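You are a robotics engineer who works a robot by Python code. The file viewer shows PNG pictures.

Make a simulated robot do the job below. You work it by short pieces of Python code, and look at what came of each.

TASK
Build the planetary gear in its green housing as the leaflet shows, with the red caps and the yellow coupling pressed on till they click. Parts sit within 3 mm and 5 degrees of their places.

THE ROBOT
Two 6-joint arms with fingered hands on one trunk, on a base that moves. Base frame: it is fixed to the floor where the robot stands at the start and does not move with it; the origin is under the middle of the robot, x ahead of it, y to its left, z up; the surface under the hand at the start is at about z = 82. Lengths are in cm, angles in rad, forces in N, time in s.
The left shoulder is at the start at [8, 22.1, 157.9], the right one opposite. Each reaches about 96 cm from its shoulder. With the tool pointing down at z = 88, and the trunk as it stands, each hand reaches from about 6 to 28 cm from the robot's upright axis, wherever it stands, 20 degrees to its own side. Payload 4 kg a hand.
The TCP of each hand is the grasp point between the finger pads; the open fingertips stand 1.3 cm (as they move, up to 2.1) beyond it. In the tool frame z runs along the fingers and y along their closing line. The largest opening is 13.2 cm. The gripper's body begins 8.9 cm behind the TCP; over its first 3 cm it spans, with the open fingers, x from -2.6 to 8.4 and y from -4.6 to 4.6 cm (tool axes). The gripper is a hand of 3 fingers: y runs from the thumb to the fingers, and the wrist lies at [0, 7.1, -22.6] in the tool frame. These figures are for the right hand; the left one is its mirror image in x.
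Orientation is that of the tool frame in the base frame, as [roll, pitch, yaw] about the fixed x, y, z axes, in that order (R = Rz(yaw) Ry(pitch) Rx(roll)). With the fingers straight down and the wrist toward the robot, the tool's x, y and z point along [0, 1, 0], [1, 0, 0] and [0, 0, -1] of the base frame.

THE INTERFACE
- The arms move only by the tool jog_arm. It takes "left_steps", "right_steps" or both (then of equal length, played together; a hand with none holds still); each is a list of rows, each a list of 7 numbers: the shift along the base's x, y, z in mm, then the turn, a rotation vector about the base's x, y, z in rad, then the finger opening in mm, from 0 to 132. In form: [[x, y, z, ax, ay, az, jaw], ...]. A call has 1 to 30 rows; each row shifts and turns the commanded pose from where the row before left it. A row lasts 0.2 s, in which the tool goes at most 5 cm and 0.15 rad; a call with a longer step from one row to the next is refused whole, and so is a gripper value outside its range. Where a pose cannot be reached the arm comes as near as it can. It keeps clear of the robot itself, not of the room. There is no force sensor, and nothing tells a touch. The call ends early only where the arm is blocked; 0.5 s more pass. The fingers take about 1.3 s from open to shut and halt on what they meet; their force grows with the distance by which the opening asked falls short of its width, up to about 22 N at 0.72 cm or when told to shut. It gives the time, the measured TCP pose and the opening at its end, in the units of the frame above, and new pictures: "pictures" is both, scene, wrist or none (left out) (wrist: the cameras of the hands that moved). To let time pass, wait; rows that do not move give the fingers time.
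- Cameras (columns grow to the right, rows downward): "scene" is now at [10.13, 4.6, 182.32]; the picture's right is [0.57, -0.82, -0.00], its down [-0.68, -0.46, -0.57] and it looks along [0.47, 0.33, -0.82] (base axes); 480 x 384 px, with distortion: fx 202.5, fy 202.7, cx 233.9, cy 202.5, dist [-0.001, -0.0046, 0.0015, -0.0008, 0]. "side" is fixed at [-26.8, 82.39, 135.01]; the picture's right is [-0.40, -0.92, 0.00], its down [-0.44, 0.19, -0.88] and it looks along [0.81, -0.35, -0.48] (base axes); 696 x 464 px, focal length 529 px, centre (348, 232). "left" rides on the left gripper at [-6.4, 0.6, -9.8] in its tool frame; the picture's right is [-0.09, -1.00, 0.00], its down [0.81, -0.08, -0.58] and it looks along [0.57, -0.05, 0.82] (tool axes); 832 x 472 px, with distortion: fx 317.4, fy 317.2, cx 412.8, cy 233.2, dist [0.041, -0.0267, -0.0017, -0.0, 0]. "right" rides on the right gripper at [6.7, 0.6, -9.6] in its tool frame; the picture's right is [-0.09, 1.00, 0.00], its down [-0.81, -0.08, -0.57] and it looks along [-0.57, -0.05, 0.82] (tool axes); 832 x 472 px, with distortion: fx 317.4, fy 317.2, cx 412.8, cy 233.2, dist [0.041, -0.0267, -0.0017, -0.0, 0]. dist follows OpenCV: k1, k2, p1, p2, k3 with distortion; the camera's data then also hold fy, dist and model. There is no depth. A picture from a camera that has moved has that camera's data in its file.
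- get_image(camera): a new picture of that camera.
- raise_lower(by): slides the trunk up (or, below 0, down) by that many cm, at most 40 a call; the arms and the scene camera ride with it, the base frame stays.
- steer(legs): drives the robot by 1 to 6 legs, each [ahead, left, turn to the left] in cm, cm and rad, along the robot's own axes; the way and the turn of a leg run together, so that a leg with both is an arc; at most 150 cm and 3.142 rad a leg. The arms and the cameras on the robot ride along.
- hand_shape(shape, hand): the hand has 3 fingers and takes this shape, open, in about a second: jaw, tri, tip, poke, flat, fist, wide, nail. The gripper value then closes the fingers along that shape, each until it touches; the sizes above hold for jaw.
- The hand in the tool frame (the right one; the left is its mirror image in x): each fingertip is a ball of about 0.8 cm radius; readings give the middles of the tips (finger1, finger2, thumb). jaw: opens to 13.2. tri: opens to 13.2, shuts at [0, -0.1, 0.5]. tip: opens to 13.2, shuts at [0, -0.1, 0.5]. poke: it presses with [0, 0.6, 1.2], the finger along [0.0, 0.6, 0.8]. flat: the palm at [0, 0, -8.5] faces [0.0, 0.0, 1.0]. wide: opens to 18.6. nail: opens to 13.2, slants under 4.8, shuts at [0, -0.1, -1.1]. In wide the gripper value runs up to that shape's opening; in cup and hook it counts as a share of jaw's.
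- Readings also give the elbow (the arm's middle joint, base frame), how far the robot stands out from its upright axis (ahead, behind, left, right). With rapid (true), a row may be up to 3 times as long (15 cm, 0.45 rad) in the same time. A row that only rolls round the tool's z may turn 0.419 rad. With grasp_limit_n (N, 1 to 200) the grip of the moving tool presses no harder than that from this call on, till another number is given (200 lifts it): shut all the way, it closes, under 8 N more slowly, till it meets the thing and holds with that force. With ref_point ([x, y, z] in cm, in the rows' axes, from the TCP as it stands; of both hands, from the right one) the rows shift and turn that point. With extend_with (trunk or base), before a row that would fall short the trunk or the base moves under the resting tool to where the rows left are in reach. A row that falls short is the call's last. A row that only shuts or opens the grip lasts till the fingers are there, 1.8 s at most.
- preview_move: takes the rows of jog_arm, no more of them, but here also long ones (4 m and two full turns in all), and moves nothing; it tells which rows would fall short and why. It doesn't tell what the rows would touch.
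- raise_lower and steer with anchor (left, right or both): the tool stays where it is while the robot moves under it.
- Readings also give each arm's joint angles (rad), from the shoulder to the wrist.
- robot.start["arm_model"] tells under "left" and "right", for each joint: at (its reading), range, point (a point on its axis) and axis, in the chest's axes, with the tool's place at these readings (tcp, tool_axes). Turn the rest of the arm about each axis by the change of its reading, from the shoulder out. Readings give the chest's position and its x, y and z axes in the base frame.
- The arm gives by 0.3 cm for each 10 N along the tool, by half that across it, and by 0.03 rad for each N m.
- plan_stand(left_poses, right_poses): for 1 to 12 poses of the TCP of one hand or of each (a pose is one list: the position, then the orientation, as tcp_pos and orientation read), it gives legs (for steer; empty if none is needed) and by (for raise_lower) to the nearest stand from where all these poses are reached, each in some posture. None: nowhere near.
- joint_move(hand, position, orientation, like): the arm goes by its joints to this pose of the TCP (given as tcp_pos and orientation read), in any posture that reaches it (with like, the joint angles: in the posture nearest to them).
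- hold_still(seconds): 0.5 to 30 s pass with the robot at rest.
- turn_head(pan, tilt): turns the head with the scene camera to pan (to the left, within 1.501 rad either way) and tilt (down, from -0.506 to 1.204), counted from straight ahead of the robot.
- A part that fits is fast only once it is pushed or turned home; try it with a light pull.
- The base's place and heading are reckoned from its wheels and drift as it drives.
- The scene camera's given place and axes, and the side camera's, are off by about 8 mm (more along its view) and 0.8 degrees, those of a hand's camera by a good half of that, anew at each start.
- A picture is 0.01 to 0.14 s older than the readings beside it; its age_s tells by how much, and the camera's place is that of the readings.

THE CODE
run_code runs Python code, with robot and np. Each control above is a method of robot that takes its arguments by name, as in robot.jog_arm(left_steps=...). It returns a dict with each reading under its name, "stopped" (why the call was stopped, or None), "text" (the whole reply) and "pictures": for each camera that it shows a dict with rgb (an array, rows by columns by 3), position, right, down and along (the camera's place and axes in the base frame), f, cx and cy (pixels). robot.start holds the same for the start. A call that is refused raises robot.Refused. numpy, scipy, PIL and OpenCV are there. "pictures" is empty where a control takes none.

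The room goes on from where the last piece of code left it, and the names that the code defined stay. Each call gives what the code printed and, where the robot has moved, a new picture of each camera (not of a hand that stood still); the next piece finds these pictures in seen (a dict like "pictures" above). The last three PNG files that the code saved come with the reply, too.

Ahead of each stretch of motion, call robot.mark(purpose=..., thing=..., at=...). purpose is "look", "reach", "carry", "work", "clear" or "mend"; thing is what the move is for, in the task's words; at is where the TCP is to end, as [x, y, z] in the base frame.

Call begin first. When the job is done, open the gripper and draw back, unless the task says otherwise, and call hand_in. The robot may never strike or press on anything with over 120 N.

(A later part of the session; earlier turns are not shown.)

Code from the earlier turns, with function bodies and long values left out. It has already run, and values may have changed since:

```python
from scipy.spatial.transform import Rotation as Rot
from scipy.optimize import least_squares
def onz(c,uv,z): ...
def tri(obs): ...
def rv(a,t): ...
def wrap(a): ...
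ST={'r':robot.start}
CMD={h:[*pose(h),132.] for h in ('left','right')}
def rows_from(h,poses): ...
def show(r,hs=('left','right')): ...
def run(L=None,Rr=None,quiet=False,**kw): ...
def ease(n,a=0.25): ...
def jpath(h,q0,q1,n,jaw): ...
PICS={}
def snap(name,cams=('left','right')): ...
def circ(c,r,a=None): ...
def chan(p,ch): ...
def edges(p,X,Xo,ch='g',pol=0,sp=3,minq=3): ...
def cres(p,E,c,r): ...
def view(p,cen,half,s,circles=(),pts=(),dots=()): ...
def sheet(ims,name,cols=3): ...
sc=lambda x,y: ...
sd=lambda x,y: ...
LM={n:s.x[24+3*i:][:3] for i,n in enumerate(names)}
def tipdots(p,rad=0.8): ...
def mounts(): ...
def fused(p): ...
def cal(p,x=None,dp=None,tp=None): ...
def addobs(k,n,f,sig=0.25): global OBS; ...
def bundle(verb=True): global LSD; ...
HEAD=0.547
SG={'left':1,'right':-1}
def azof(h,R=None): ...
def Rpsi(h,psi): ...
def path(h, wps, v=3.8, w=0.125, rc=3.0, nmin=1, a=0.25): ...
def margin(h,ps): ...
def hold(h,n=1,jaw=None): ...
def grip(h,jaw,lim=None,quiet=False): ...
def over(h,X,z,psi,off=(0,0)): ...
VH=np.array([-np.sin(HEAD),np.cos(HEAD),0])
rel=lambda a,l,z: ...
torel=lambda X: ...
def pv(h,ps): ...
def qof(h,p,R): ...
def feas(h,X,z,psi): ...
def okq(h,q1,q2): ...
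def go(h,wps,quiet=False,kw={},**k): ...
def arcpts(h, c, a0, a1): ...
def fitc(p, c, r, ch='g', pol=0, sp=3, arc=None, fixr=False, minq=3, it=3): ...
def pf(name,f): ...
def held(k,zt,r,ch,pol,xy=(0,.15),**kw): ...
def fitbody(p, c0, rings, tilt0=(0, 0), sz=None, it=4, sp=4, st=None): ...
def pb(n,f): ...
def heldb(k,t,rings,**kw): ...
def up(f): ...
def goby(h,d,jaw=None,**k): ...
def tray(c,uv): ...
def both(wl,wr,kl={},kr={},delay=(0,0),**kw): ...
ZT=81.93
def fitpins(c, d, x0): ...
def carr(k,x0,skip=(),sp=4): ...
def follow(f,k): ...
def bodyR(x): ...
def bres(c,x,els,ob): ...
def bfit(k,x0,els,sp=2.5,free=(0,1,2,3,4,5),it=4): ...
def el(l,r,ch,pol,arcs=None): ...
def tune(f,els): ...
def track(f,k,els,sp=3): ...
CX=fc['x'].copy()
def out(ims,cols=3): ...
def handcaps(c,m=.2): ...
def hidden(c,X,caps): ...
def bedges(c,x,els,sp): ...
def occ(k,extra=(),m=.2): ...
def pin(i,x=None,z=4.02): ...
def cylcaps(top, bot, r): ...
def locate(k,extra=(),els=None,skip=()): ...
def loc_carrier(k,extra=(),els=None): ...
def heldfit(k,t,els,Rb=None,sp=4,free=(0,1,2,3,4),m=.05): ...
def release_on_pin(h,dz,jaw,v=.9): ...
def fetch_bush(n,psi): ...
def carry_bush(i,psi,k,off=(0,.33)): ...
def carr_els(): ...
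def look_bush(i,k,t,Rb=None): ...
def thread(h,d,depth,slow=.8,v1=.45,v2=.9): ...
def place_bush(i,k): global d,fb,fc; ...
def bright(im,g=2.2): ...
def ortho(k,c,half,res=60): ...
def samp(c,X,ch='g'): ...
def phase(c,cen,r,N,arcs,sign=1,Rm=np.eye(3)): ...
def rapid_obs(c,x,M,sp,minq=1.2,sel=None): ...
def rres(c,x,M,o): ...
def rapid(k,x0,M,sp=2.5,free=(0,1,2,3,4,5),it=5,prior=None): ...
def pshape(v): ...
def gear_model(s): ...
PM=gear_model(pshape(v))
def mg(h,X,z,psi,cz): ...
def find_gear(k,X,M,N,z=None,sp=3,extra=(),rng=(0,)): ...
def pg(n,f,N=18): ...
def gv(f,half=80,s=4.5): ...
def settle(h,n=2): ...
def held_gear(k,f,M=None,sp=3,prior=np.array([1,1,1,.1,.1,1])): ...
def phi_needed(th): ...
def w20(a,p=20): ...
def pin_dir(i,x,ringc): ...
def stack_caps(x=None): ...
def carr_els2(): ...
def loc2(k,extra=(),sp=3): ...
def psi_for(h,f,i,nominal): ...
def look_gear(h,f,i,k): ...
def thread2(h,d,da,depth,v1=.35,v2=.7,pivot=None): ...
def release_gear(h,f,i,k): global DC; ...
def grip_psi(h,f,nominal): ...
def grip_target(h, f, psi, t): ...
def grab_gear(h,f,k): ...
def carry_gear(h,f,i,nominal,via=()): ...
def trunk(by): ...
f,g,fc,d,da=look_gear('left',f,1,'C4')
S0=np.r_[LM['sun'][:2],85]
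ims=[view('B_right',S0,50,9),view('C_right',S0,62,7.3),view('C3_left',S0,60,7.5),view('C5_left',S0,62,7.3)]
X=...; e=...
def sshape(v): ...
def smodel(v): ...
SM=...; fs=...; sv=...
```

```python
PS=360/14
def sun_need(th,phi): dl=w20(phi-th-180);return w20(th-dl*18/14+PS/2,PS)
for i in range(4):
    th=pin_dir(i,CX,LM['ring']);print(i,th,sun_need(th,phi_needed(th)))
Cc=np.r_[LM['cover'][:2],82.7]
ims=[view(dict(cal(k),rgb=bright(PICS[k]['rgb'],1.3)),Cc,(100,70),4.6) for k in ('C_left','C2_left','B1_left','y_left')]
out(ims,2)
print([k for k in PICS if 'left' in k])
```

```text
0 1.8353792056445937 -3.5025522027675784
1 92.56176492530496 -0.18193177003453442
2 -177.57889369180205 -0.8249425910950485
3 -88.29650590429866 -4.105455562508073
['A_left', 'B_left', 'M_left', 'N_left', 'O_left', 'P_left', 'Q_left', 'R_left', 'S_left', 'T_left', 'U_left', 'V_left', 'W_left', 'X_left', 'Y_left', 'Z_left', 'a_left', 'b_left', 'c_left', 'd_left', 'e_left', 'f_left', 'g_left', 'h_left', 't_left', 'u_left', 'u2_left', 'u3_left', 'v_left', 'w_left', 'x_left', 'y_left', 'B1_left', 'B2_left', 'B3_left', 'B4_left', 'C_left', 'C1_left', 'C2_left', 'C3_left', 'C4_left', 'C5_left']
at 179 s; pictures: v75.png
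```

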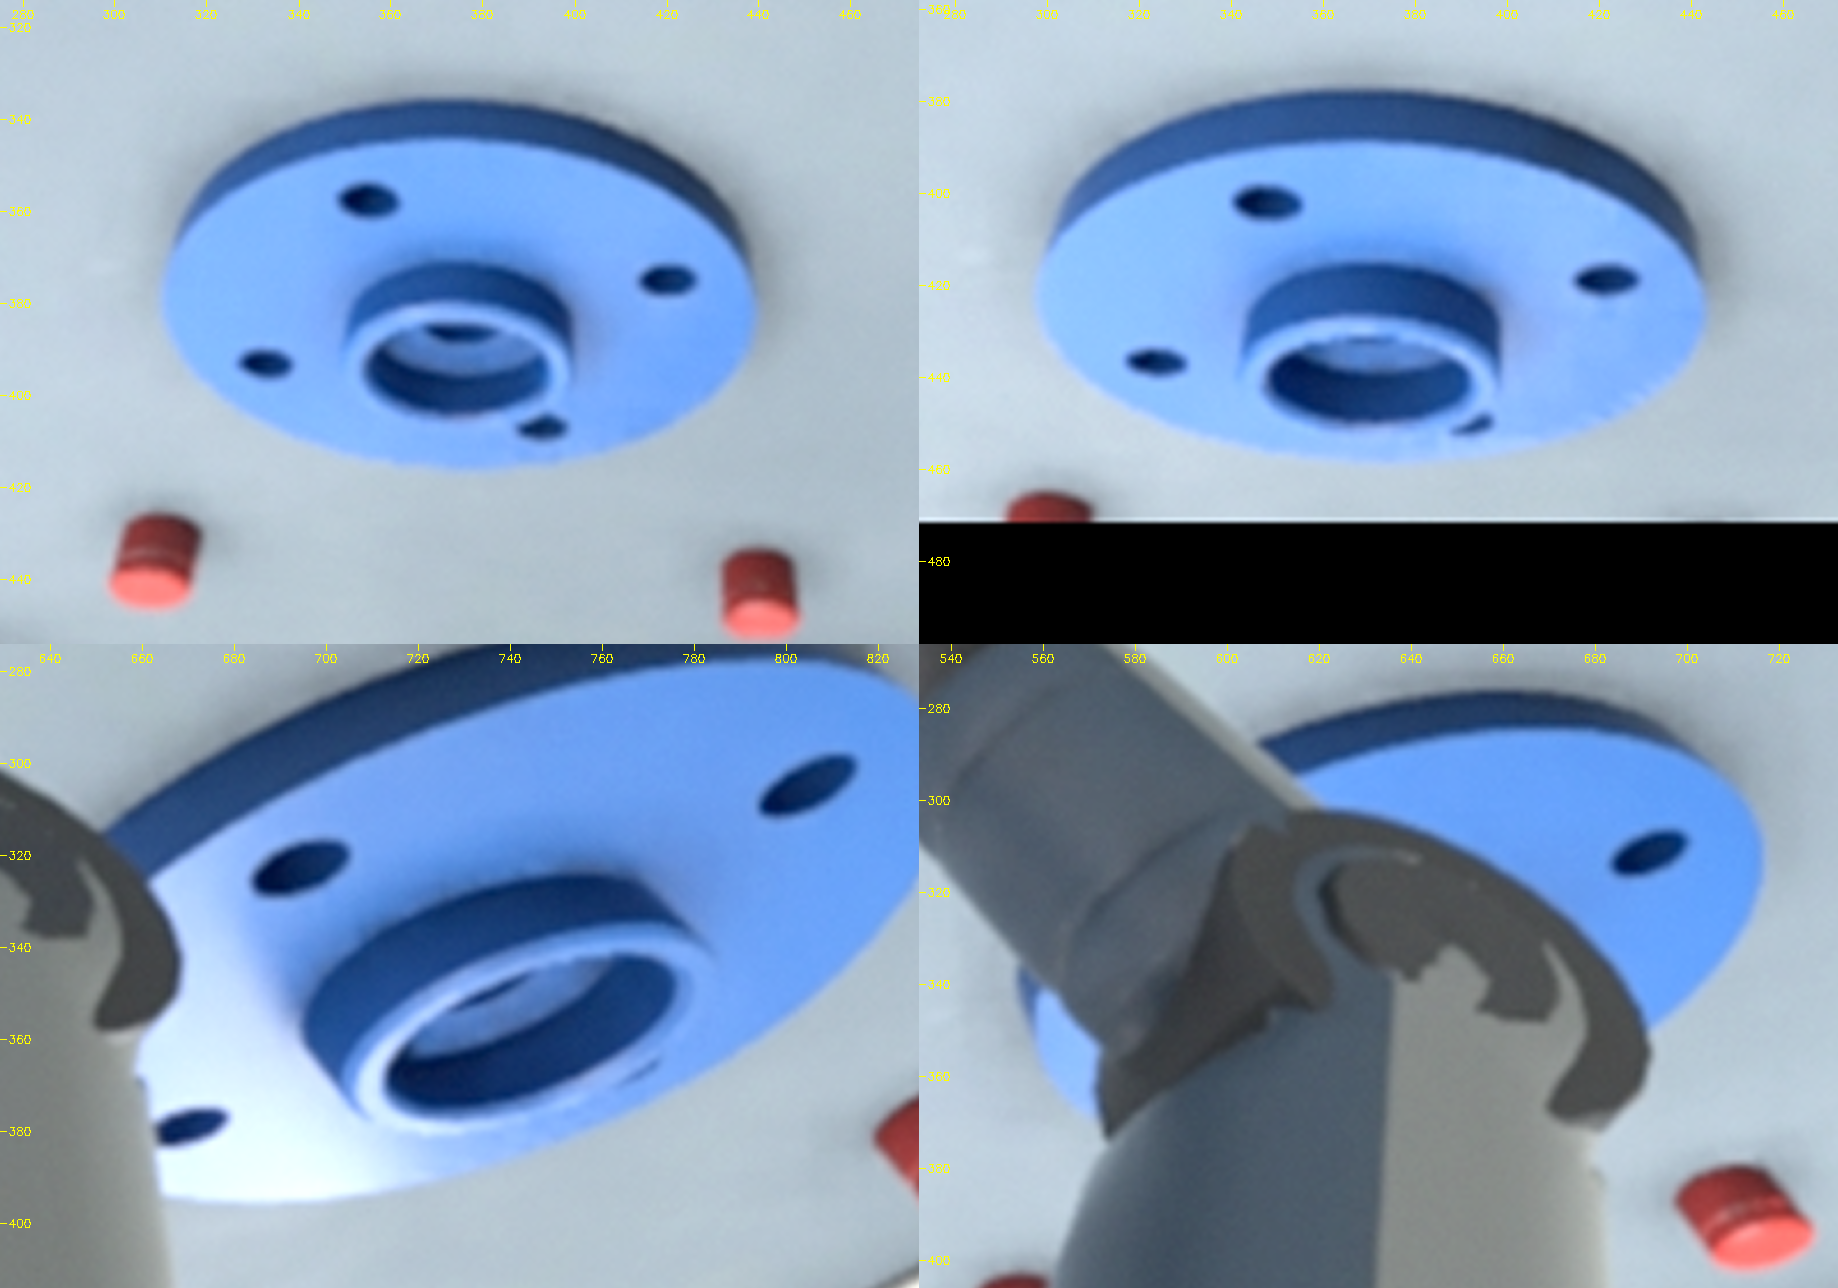

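```python
cv_=dict(R=5.2,t=.8,hr=2.03,ht=1.9,ir=1.66,pr=.53)
def cov_els(v=None):
    v=v or cv_
    E=[el([0,0,v['t']],v['R'],'col',0),el([0,0,0],v['R'],'col',0,[(-60,60)]),el([0,0,v['ht']],v['hr']-.05,'col',0,[(-70,70)]),el([0,0,v['t']],v['hr'],'col',0,[(-60,60)]),el([0,0,v['ht']],v['ir'],'col',0)]
    for a in range(4): E.append(el([4*np.cos(a*np.pi/2),4*np.sin(a*np.pi/2),v['t']],v['pr'],'g',1))
    return E
c=cal('C_left');H=[onz(c,u,ZT+.8) for u in [(355.2,357.5),(420,375),(393,407),(333,393)]];cc=np.mean(H,0);print(cc,[np.degrees(np.arctan2(*(x-cc)[[1,0]])-HEAD) for x in H],[np.linalg.norm(x-cc) for x in H])
a0=np.arctan2(*(H[1]-cc)[[1,0]])
ks=['C_left','C2_left','B1_left'];F=[bfit(occ(k),np.r_[cc[:2],ZT,0,0,a0],cov_els(),sp=4,free=(0,1,5)) for k in ks]
names=list(cv_)
for it in range(3):
    def res(y):
        E=cov_els(dict(zip(names,y[:6])));return np.concatenate([np.concatenate(bres(f_['cam'],np.r_[y[6+4*i:9+4*i],0,0,y[9+4*i]],E,f_['ob'])) for i,f_ in enumerate(F)])
    y=least_squares(res,np.r_[[cv_[n] for n in names],np.concatenate([f_['x'][[0,1,2,5]] for f_ in F])],loss='cauchy',f_scale=.4).x;cv_=dict(zip(names,y[:6]))
    F=[bfit(f_['cam'],np.r_[y[6+4*i:9+4*i],0,0,y[9+4*i]],cov_els(),sp=2,free=(0,1,2,5)) for i,f_ in enumerate(F)]
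print(cv_)
for f_ in F: pb('cover',f_);print(np.degrees(f_['x'][5]-HEAD))
out([view(f_['cam'],Cc,(100,70),4.6,dots=[f_['E']]) for f_ in F[:2]],2)
print([(psi,mg('left',F[0]['c'],84.3,psi,155.9)) for psi in range(100,170,10)])
for h in ('left','right'): print(h,[(psi,mg(h,LM['ring'],89.5,psi,155.9),mg(h,LM['ring'],96,psi,155.9)) for psi in (35,42,47,55,70,90,110,120,128,133,137,143)])
```

```text
[69.74 70.19 82.73] [np.float64(94.69247736711363), np.float64(4.431097896419487), np.float64(-85.15819109038904), np.float64(-175.74458336867588)] [np.float64(4.016103419180528), np.float64(3.9448407567392616), np.float64(4.028293259759443), np.float64(3.9554138258476126)]
{'R': np.float64(5.398137812374243), 't': np.float64(0.811989056815474), 'hr': np.float64(1.9817866952737142), 'ht': np.float64(1.6901854743628675), 'ir': np.float64(1.602983845492103), 'pr': np.float64(0.49584259313629575)}
cover c [69.753, 70.074, 81.846] tool [19.399, 0.966, 5.943] tilt [0.0, 0.0] rms 0.25 n 435
4.670971015883645
cover c [69.624, 70.138, 81.923] tool [19.266, 0.992, 2.471] tilt [0.0, 0.0] rms 0.26 n 424
4.559611047465368
cover c [69.679, 70.262, 82.129] tool [7.364, -19.529, 2.378] tilt [0.0, 0.0] rms 0.28 n 286
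4.532161589422715
[(100, ' 0.37'), (110, ' 0.54'), (120, ' 0.65'), (130, ' 0.73'), (140, ' 0.79'), (150, ' 0.69'), (160, ' 0.40')]
left [(35, ' 0.18', ' 0.02'), (42, ' 0.24', ' 0.09'), (47, ' 0.29', ' 0.14'), (55, ' 0.37', ' 0.23'), (70, ' 0.54', ' 0.39'), (90, ' 0.77', ' 0.62'), (110, ' 0.77', ' 0.66'), (120, ' 0.55', ' 0.46'), (128, ' 0.34', ' 0.28'), (133, ' 0.20', ' 0.15'), (137, ' 0.08', ' 0.05'), (143, '-0.10', '-0.10')]
right [(35, ' 0.22', ' 0.07'), (42, ' 0.29', ' 0.14'), (47, ' 0.34', ' 0.19'), (55, ' 0.42', ' 0.27'), (70, ' 0.59', ' 0.44'), (90, ' 0.82', ' 0.66'), (110, ' 0.68', ' 0.58'), (120, ' 0.45', ' 0.37'), (128, ' 0.23', ' 0.18'), (133, ' 0.09', ' 0.06'), (137, '-0.03', '-0.05'), (143, '-0.07', '-0.08')]
at 179 s; pictures: v76.png
```

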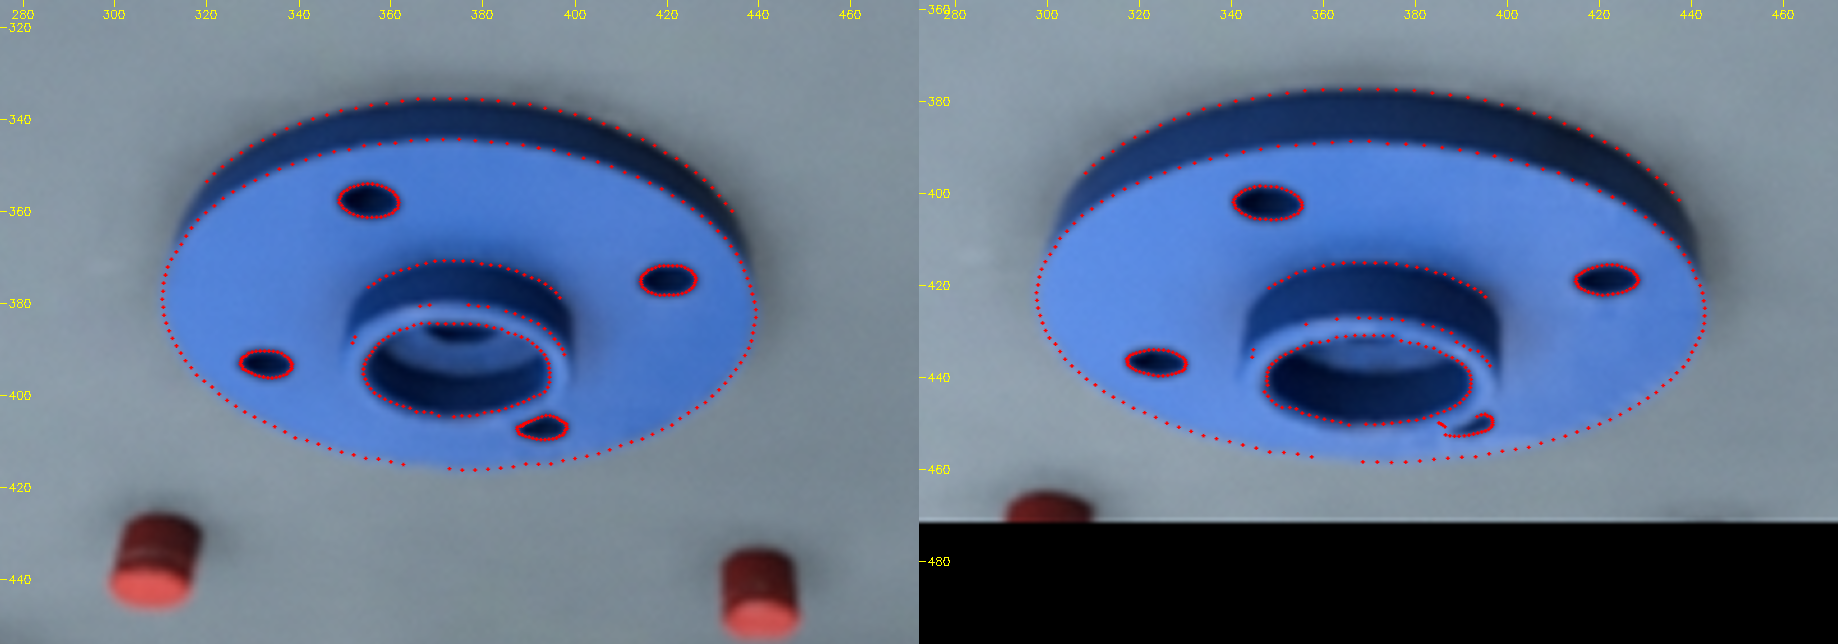

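```python
fcov=F[0];SUN=np.r_[65.12,13.14,ZT]
robot.mark(purpose='reach',thing='sun gear',at=list(np.r_[SUN[:2],85.9]))
p=CMD['left'][0]
wl=[(np.r_[p[:2],92.5],None,55),(rel(49,11,92.5),112,90),(np.r_[fcov['c'][:2],88],120,122)]
wr=[(rel(30.5,-30,92.5),96,26),(over('right',SUN,90.6,90,(0,.35)),90,24),(over('right',SUN,86.0,90,(0,.35)),90,20)]
both(wl,wr,kl=dict(v=3.5,rc=3),kr=dict(v=1.6,rc=1))
snap('D',['left','right'])
fsun=rapid(occ('D_right',m=.05),fs[1]['x'],SM,sp=5,free=(0,1,5),it=6);fsun=rapid(fsun['cam'],fsun['x'],SM,sp=2,prior=np.array([1,1,.2,.02,.02,1]));pg('sun',fsun,14)
fcov=bfit(occ('D_left'),fcov['x'],cov_els(),sp=6,free=(0,1,2,5));pb('cover',fcov);print(np.degrees(fcov['x'][5]-HEAD))
out([view(fsun['cam'],fsun['c']+[0,0,3.5],110,4,dots=[fsun['E']]),view(fcov['cam'],fcov['c'],130,3.4,dots=[fcov['E']])],2)
```

```text
t 182.0 stopped None chest [26.88, 23.56, 155.92]
  left [69.64 69.88 88.09] err [-0.11 -0.19  0.09] rot [ 0.23 -0.17 -0.12] w 12.14 q [0.024, 0.358, 0.0, 0.984, 0.696, -1.077, 1.806]
  right [64.97 13.35 86.06] err [ 0.03 -0.09  0.06] rot [0.25 0.09 0.11] w 2.05 q [0.616, -0.346, 0.0, 1.712, 0.569, -1.778, 0.958]
sun c [65.16 13.02 81.82] tool [-0.1   0.41  4.26] tilt [-0.13  0.44] tooth az 12.5 rms 0.51 good 0.62
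cover c [69.704, 70.055, 81.922] tool [-0.085, -0.051, 6.149] tilt [0.0, 0.0] rms 0.64 n 404
4.8378968837060805
at 182 s; pictures: scene, right, left, side, v77.png
```

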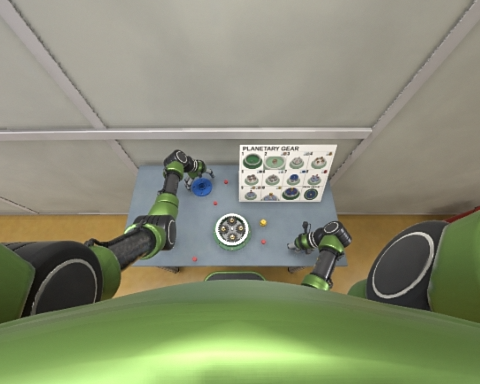

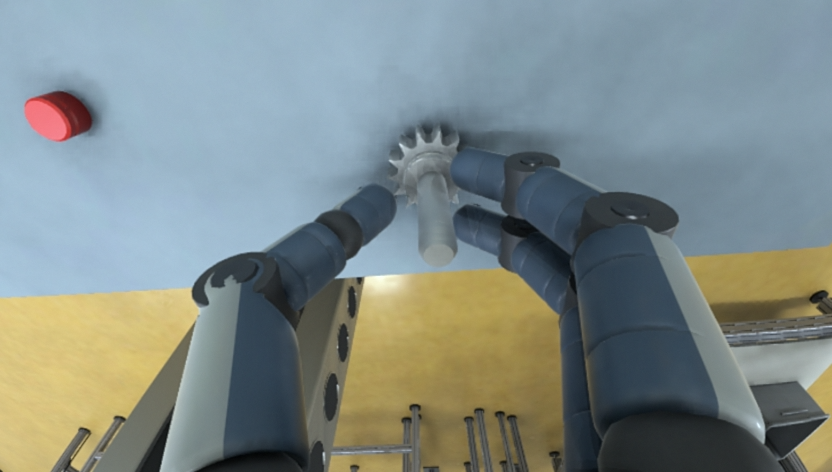

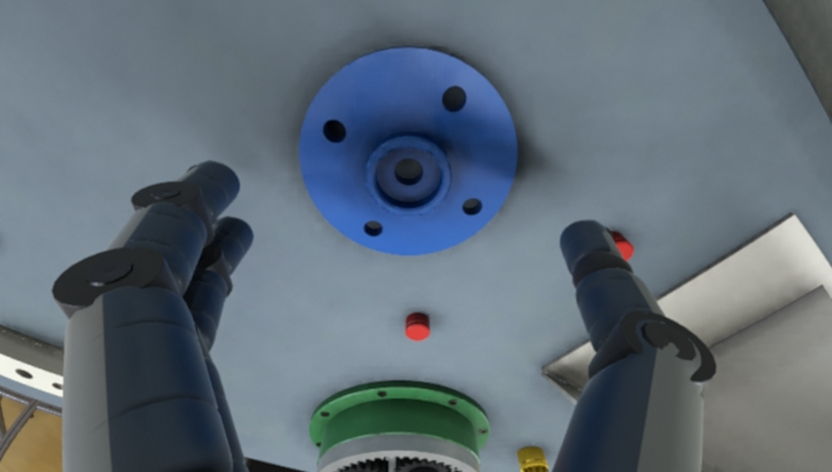

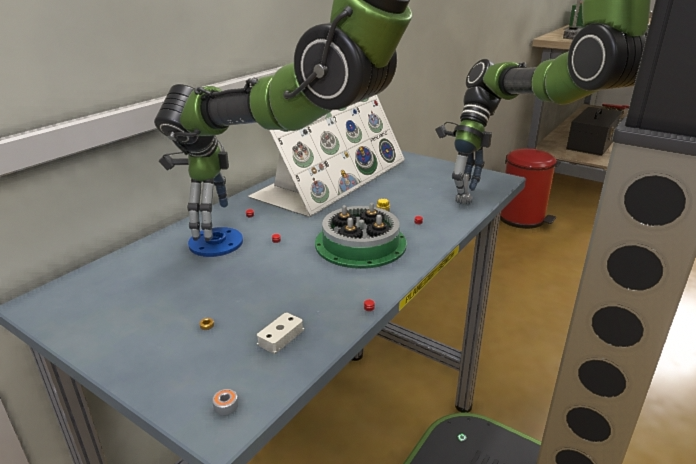

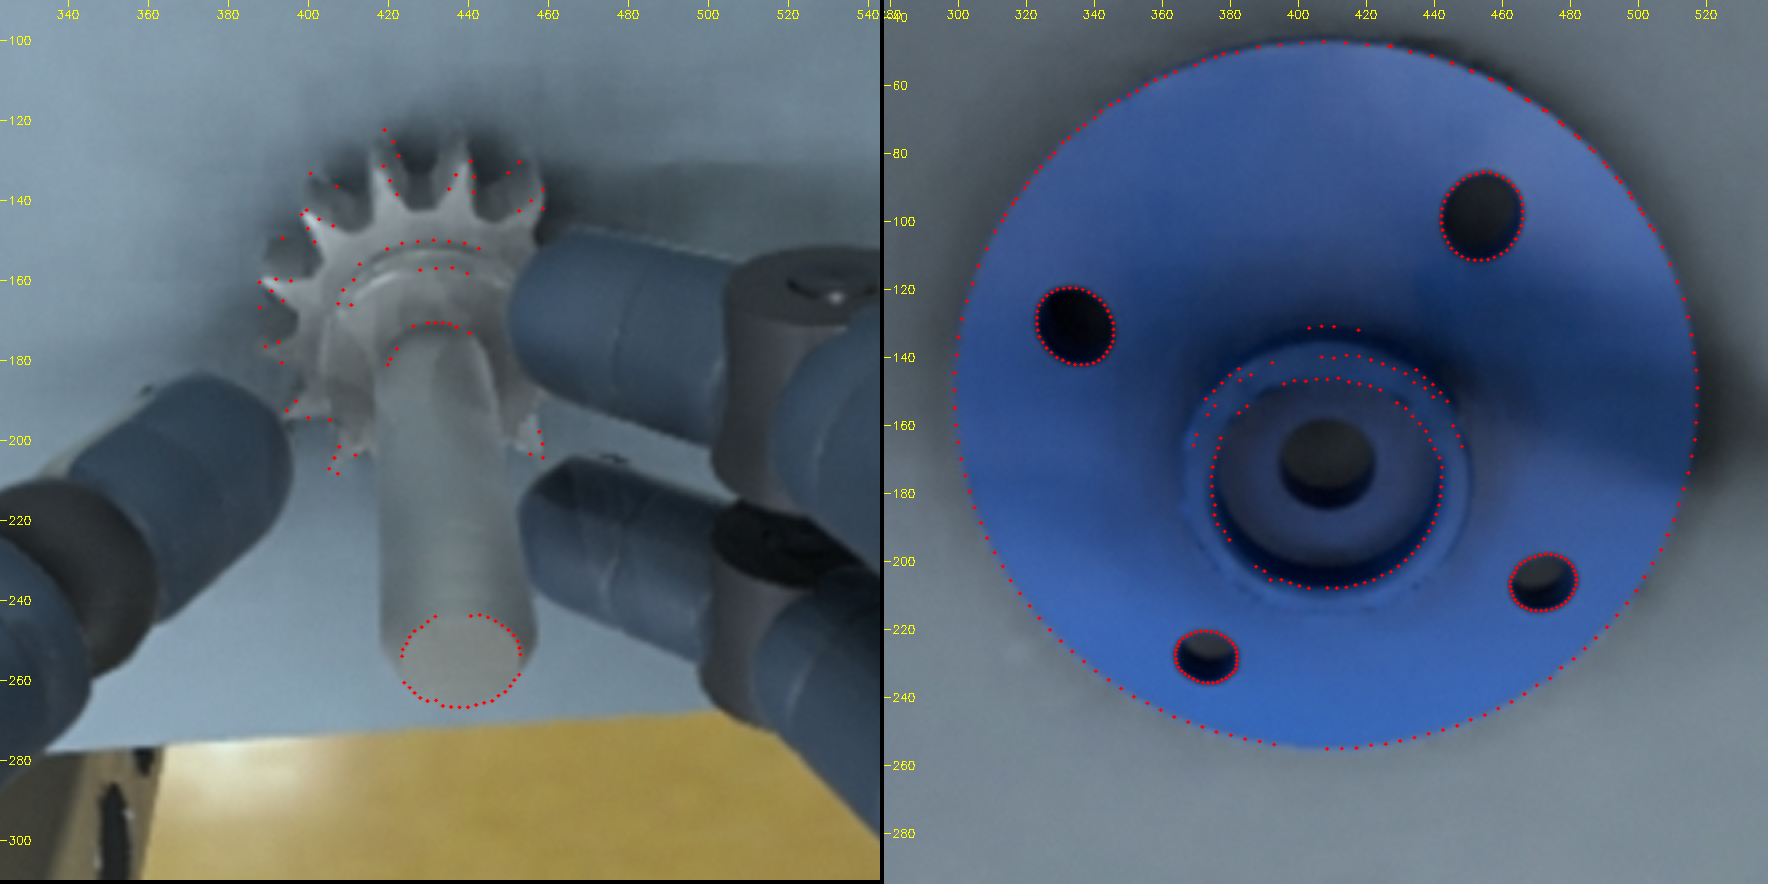

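```python
h='right';grip(h,0,3.5,quiet=True);settle(h);print(ST['r']['right_fingertips'])
robot.mark(purpose='carry',thing='sun gear',at=list(LM['ring']+[0,0,3]))
goby(h,[0,0,1.0],v=.5);print(ST['r'][h+'_fingertips'])
snap('D1',[h]);fs1=held_gear('D1_right',fsun,SM,sp=5);fs1=held_gear('D1_right',fs1,SM,sp=3);pg('lift',fs1,14)
out([view(dict(fs1['cam'],rgb=bright(fs1['cam']['rgb'],1.3)),fs1['c']+[0,0,3.5],110,4,dots=[fs1['E']])])
```

```text
tips [[1.1, 0.83, 0.46], [-1.14, 0.77, 0.45], [0.03, -1.0, 0.38]]
[[1.15, 0.83, 0.58], [-1.14, 0.77, 0.45], [0.0, -0.87, 0.36]]
t 184.8 stopped None chest [26.89, 23.56, 155.92]
  right [64.95 13.42 87.02] err [ 0.01 -0.02  0.02] rot [0.25 0.09 0.11] w 0.11 q [0.614, -0.356, 0.0, 1.749, 0.572, -1.799, 0.974]
[[1.15, 0.83, 0.58], [-1.14, 0.77, 0.45], [0.0, -0.87, 0.36]]
lift c [64.94 13.13 82.82] tool [-0.22  0.26  4.21] tilt [ 2.32 -0.85] tooth az -11.9 rms 0.47 good 0.65
at 185 s; pictures: scene, right, side, v78.png
```

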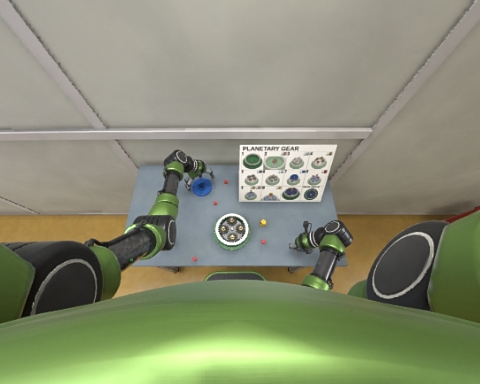

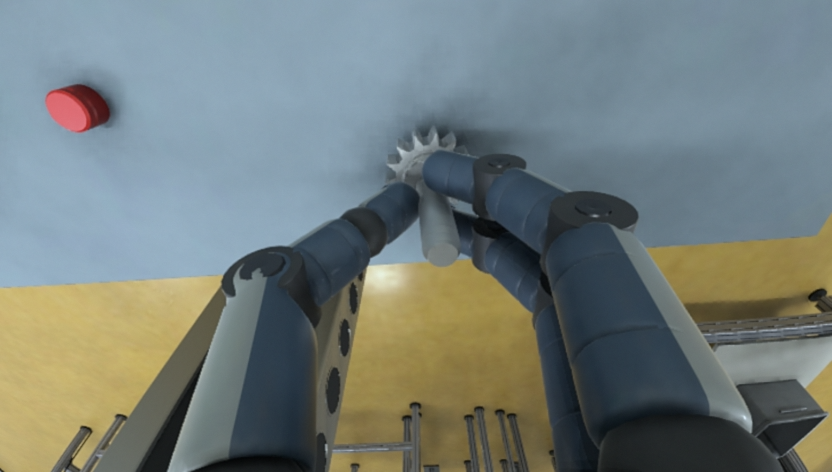

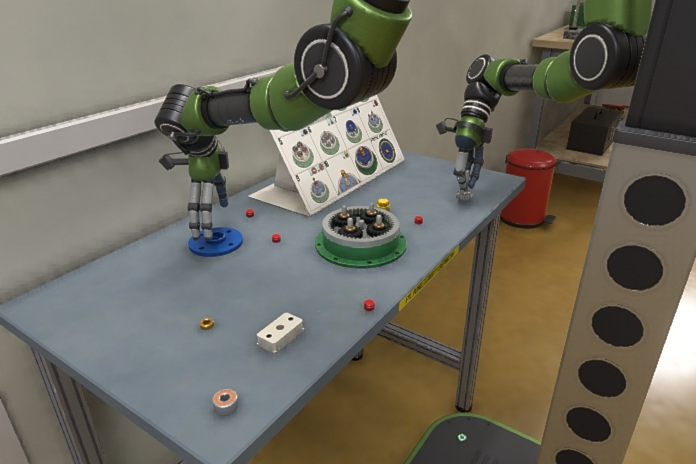

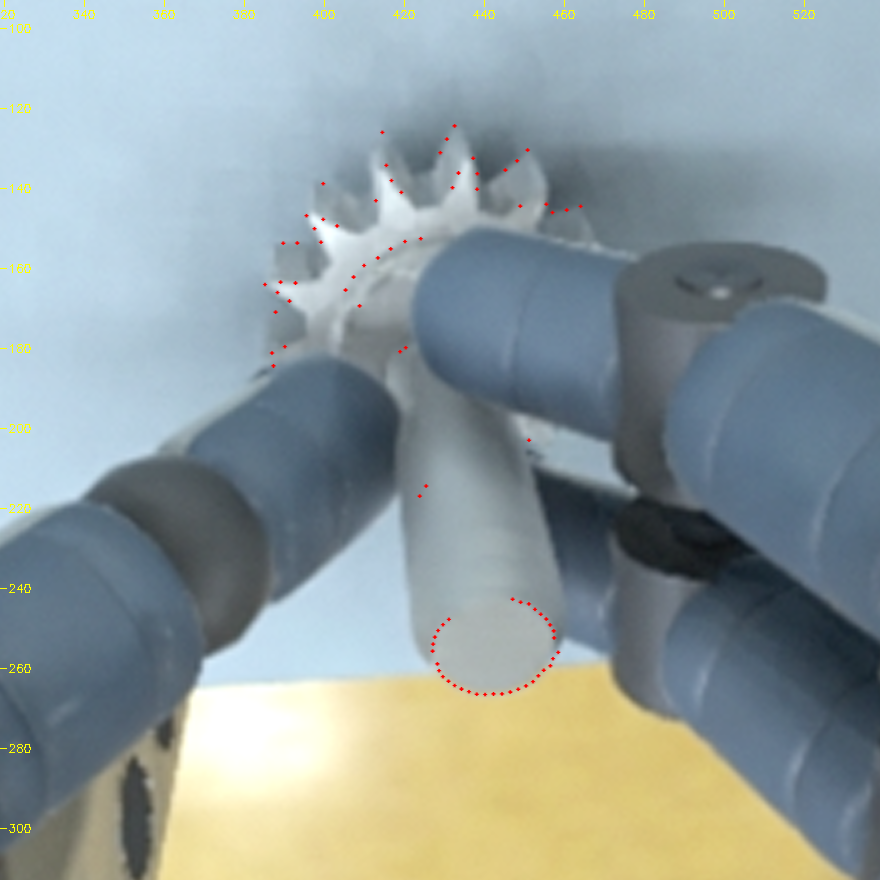

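```python
def place_pose(h,f,X,az,per,nominal):
    best=None
    for k in range(int(round(360/per))):
        Rb=rv([0,0,1],HEAD+np.radians(az+k*per));R=Rb@f['Rb'].T
        ps_=SG[h]*np.degrees(wrap(np.arctan2(R[1,1],R[0,1])-HEAD))
        if best is None or abs(ps_-nominal)<abs(best[2]-nominal): best=(np.array(X)-R@f['t'],R,ps_)
    return best
def tpath(h,wps,Rend,**k):
    ps=path(h,wps,**k);dv=Rot.from_matrix(Rend@ps[-1][1].T).as_rotvec();n=len(ps)
    return [(p,Rot.from_rotvec(dv*min(1,(i+1)/(n*.8))).as_matrix()@R,j) for i,(p,R,j) in enumerate(ps)]
def run2(L=None,Rr=None,**kw):
    n=max(len(L or []),len(Rr or []));d={}
    for h,ps in (('left',L),('right',Rr)):
        if ps: ps=ps+[ps[-1]]*(n-len(ps));assert margin(h,ps)>.02,(h,margin(h,ps));d[h+'_steps']=rows_from(h,ps)
    t=robot.preview_move(**d)['text'].split('\n')[0];assert t.startswith('every'),t
    r=run(L,Rr,**kw)
    for l in r['text'].split('\n'):
        if 'reach' in l or 'block' in l: print('!!',l)
    return r
SUNAZ=-2.15
P_,R_,ps_=place_pose('right',fs1,np.r_[CX[:2],87.85],SUNAZ,PS,105);print(P_,ps_)
p=CMD['right'][0]
Rr=tpath('right',[(np.r_[p[:2],90],None,None),(rel(34,-25,94.5),ps_,None),(np.r_[P_[:2],95.2]-VH*9,ps_,None),(np.r_[P_[:2],95.2],ps_,None),(P_,ps_,None)],R_,v=2.6,rc=2.5)
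Tc=CMD['left'][0]+(fcov['c']-Rpsi('left',120)@np.array([.07,0,1.75]))-fcov['cam']['tcp'];print(Tc,len(Rr))
L=hold('left',len(Rr)-9)+path('left',[(Tc,120,122)],v=.7)
robot.mark(purpose='carry',thing='sun gear',at=list(P_))
run2(L,Rr);print(ST['r']['right_fingertips'],ST['r']['left_fingertips'])
snap('E',['left','right'])
def look_sun(k,f):
    f=held_gear(k,f,SM,sp=4);f=held_gear(k,f,SM,sp=2);pg('sun',f,14);u=up(f)
    ex=cylcaps(f['c']+u*1.1,f['c']+u*.1,2.1)+[(f['c']+u*6.5,f['c']+u,.65)]
    g,fc=loc2(k,ex);need=[];Es=[]
    for i in range(4):
        th=pin_dir(i,fc['x'],g['c'])
        r_=rapid(occ(k,ex+[(pin(j,fc['x'],2),pin(j,fc['x'],3.7),.55) for j in range(4)],m=.05),np.r_[pin(i,fc['x'],.22),0,0,HEAD+np.radians(phi_needed(th))],PM,sp=2.5,free=(0,1,5),prior=np.array([.05,.05,.05,.03,.03,.2]),it=4)
        dd=r_['c']-fc['c'];th2=np.degrees(np.arctan2(dd[1],dd[0])-HEAD)
        need.append(sun_need(th2,np.degrees(r_['x'][5]-HEAD)));Es.append(r_['E']);print('  planet',i,'good %.2f n %d'%(r_['good'],len(r_['E'])),'need %.1f'%need[-1])
    d=fc['c']+[0,0,1.83]-f['c'];print('pin top - sun bottom',d,'tilt base',np.degrees(f['tilt']))
    out([view(dict(f['cam'],rgb=bright(f['cam']['rgb'],1.3)),(430,165),(200,160),4,dots=[f['E'],g['E'],fc['E']]+Es)])
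    return f,g,fc,d,need
f,g,fc,d,need=look_sun('E_right',fs1)
```

```text
[57.16 43.92 92.05] 105.87154123948268
[69.89 70.21 83.6 ] 17
t 189.3 stopped None chest [26.96, 23.63, 155.94]
  left [69.91 70.15 83.68] err [ 0.02 -0.06  0.08] rot [ 0.23 -0.17 -0.12] w 12.14 q [0.026, 0.454, 0.0, 0.695, 0.78, -0.934, 1.649]
  right [57.15 43.78 92.05] err [-0.01 -0.14  0.  ] rot [ 0.   -0.22  0.14] w 0.11 q [-0.59, -0.171, 0.0, 1.756, 0.45, -1.084, 2.32]
[[1.15, 0.83, 0.58], [-1.14, 0.77, 0.45], [0.0, -0.87, 0.36]] [[-1.2, 6.91, 0.54], [1.19, 6.87, 0.54], [-0.02, -7.04, 0.4]]
sun c [57.25 43.43 87.78] tool [-0.26  0.21  4.31] tilt [1.09 0.28] tooth az -1.4 rms 0.42 good 0.75
carrier [ 0.01 -0.11 -1.39] yaw 1.75 rms 0.24 [12, 3, 0, 0, 32, 0, 0, 19, 0]
  planet 0 good 0.69 n 139 need -3.6
  planet 1 good 0.66 n 100 need -0.9
  planet 2 good 0.80 n 9 need -6.3
  planet 3 good 0.73 n 124 need -3.7
pin top - sun bottom [-0.06  0.04 -0.64] tilt base [1.12 0.03]
at 189 s; pictures: scene, right, left, side, v79.png
```

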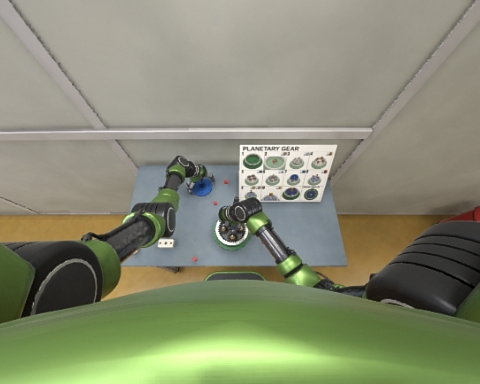

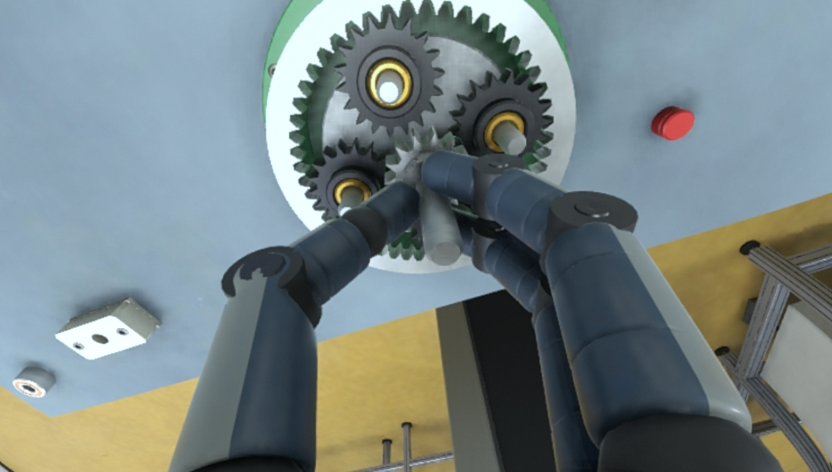

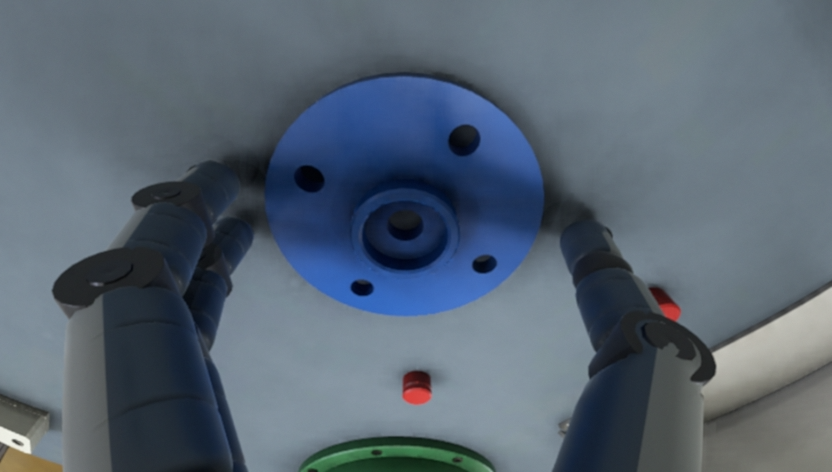

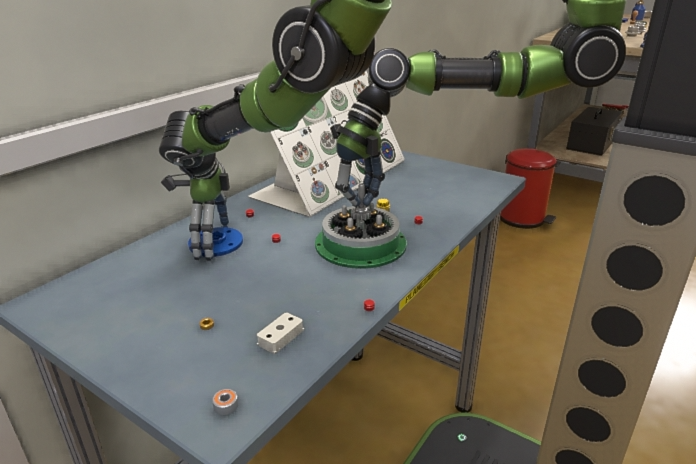

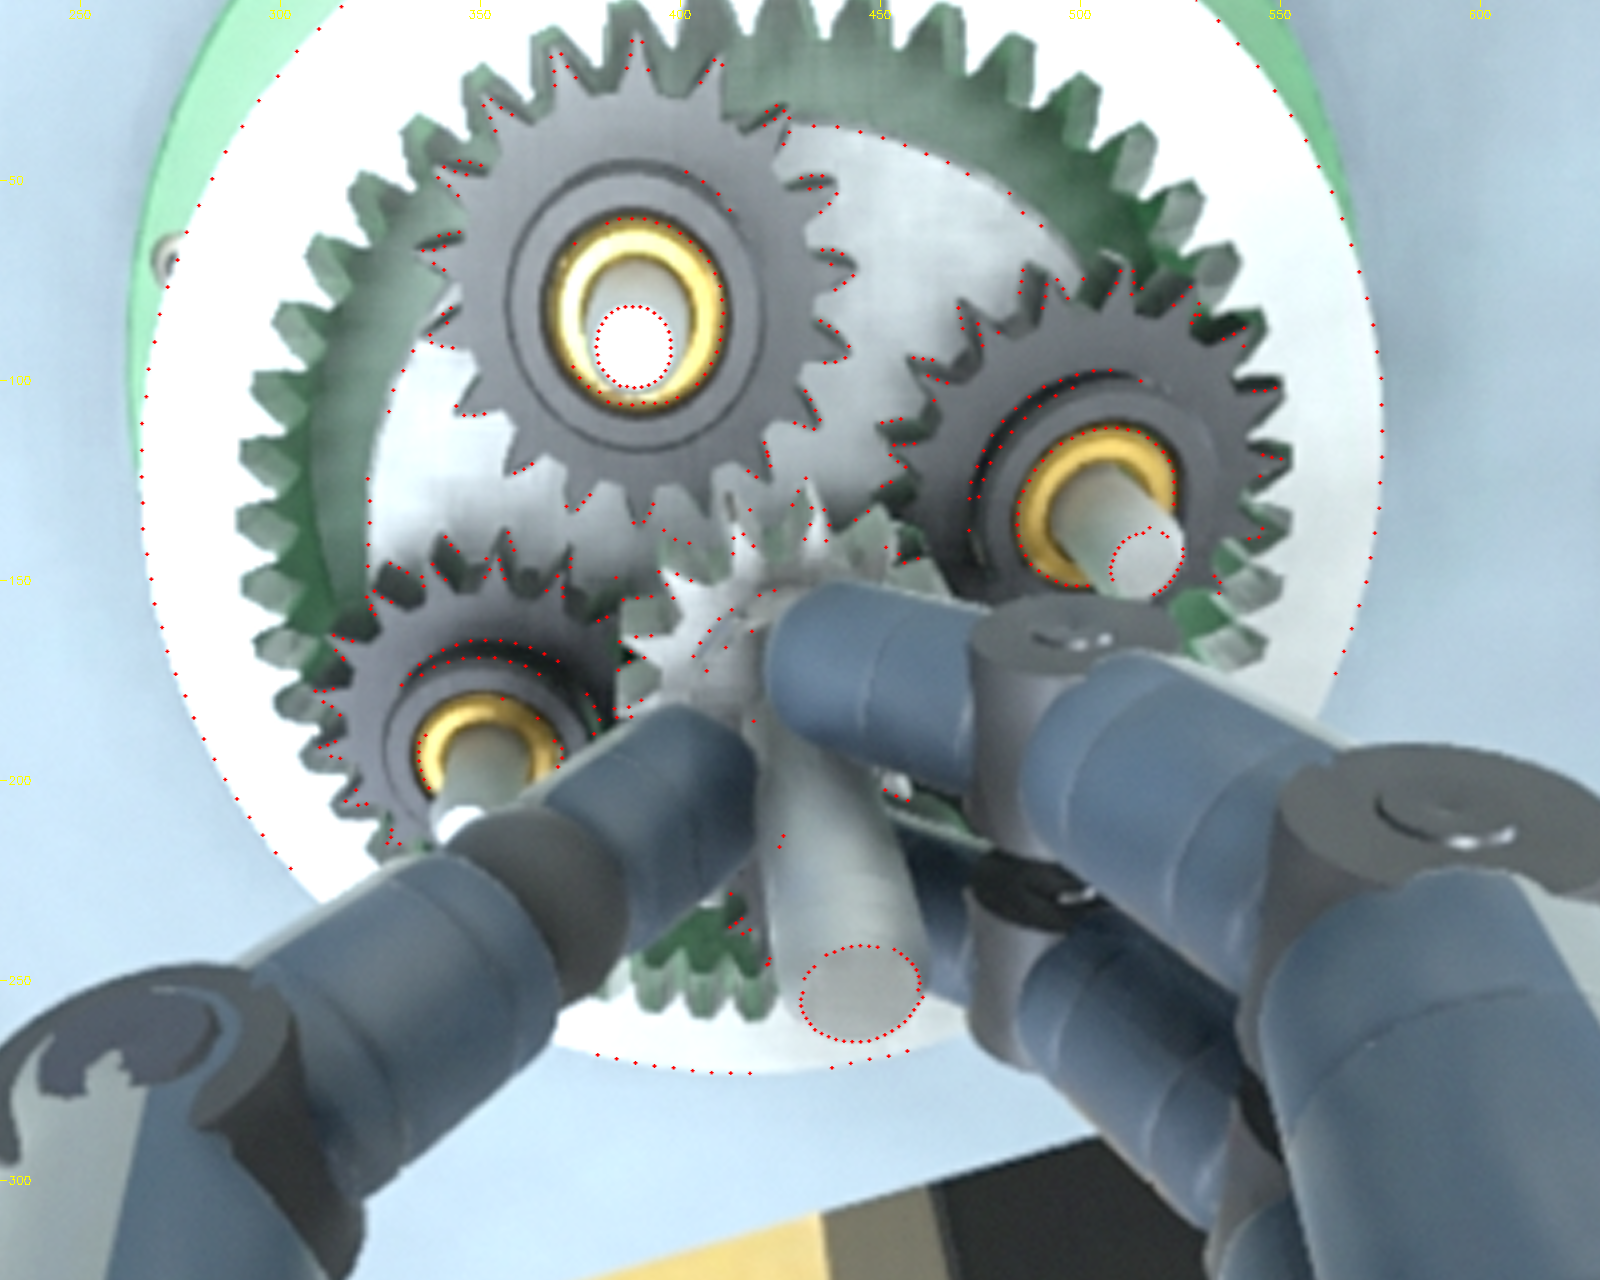

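```python
def insert(h,f,d,da,depth,v1=.3,v2=.6,level=1.,pre=.3):
    # d: from the part's origin to the mouth; da: turn about the vertical; levels the part about its origin
    p,R,j=CMD[h];dR=rv([0,0,1],np.radians(da))@Rot.from_rotvec(-level*np.r_[f['tilt'],0]).as_matrix()
    o=p+R@f['t'];R1=dR@R;lat=np.array([d[0],d[1],0]);Rh=Rot.from_rotvec(.7*Rot.from_matrix(dR).as_rotvec()).as_matrix()@R
    z=max(-.6,min(-.03,(d[2]+pre)*.6));ps=[(o+lat*.7+[0,0,z*.5]-Rh@f['t'],Rh,j),(o+lat+[0,0,z]-R1@f['t'],R1,j)]
    while z>d[2]-depth+1e-6:
        rem=z-(d[2]-depth);z-=min(rem,v1 if z<d[2]+v2+.1 else v2);ps.append((o+lat+[0,0,z]-R1@f['t'],R1,j))
    return ps
run(Rr=insert('right',f,np.array([-.06,.06,-.64]),-1.2,1.3))
f,g,fc,d,need=look_sun('E1_right' if snap('E1',['right']) else 0,f)
```

```text
t 191.2 stopped None chest [26.96, 23.63, 155.94]
  right [57.09 44.06 90.25] err [-0.01 -0.01  0.15] rot [-0.06 -0.22  0.35] w 0.11 q [-0.604, -0.15, 0.0, 1.682, 0.433, -1.04, 2.337]
sun c [57.06 43.45 86.  ] tool [-0.31  0.29  4.23] tilt [-1.45 -1.57] tooth az -2.6 rms 0.42 good 0.79
carrier [ 0.03 -0.07 -1.39] yaw 1.75 rms 0.21 [15, 4, 3, 0, 32, 0, 7, 16, 0]
  planet 0 good 0.67 n 131 need -3.7
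  planet 1 good 0.72 n 81 need -0.9
  planet 2 good 0.78 n 29 need -3.6
  planet 3 good 0.76 n 120 need -4.0
pin top - sun bottom [0.08 0.01 1.18] tilt base [-1.8   1.16]
at 191 s; pictures: scene, right, side, v80.png
```

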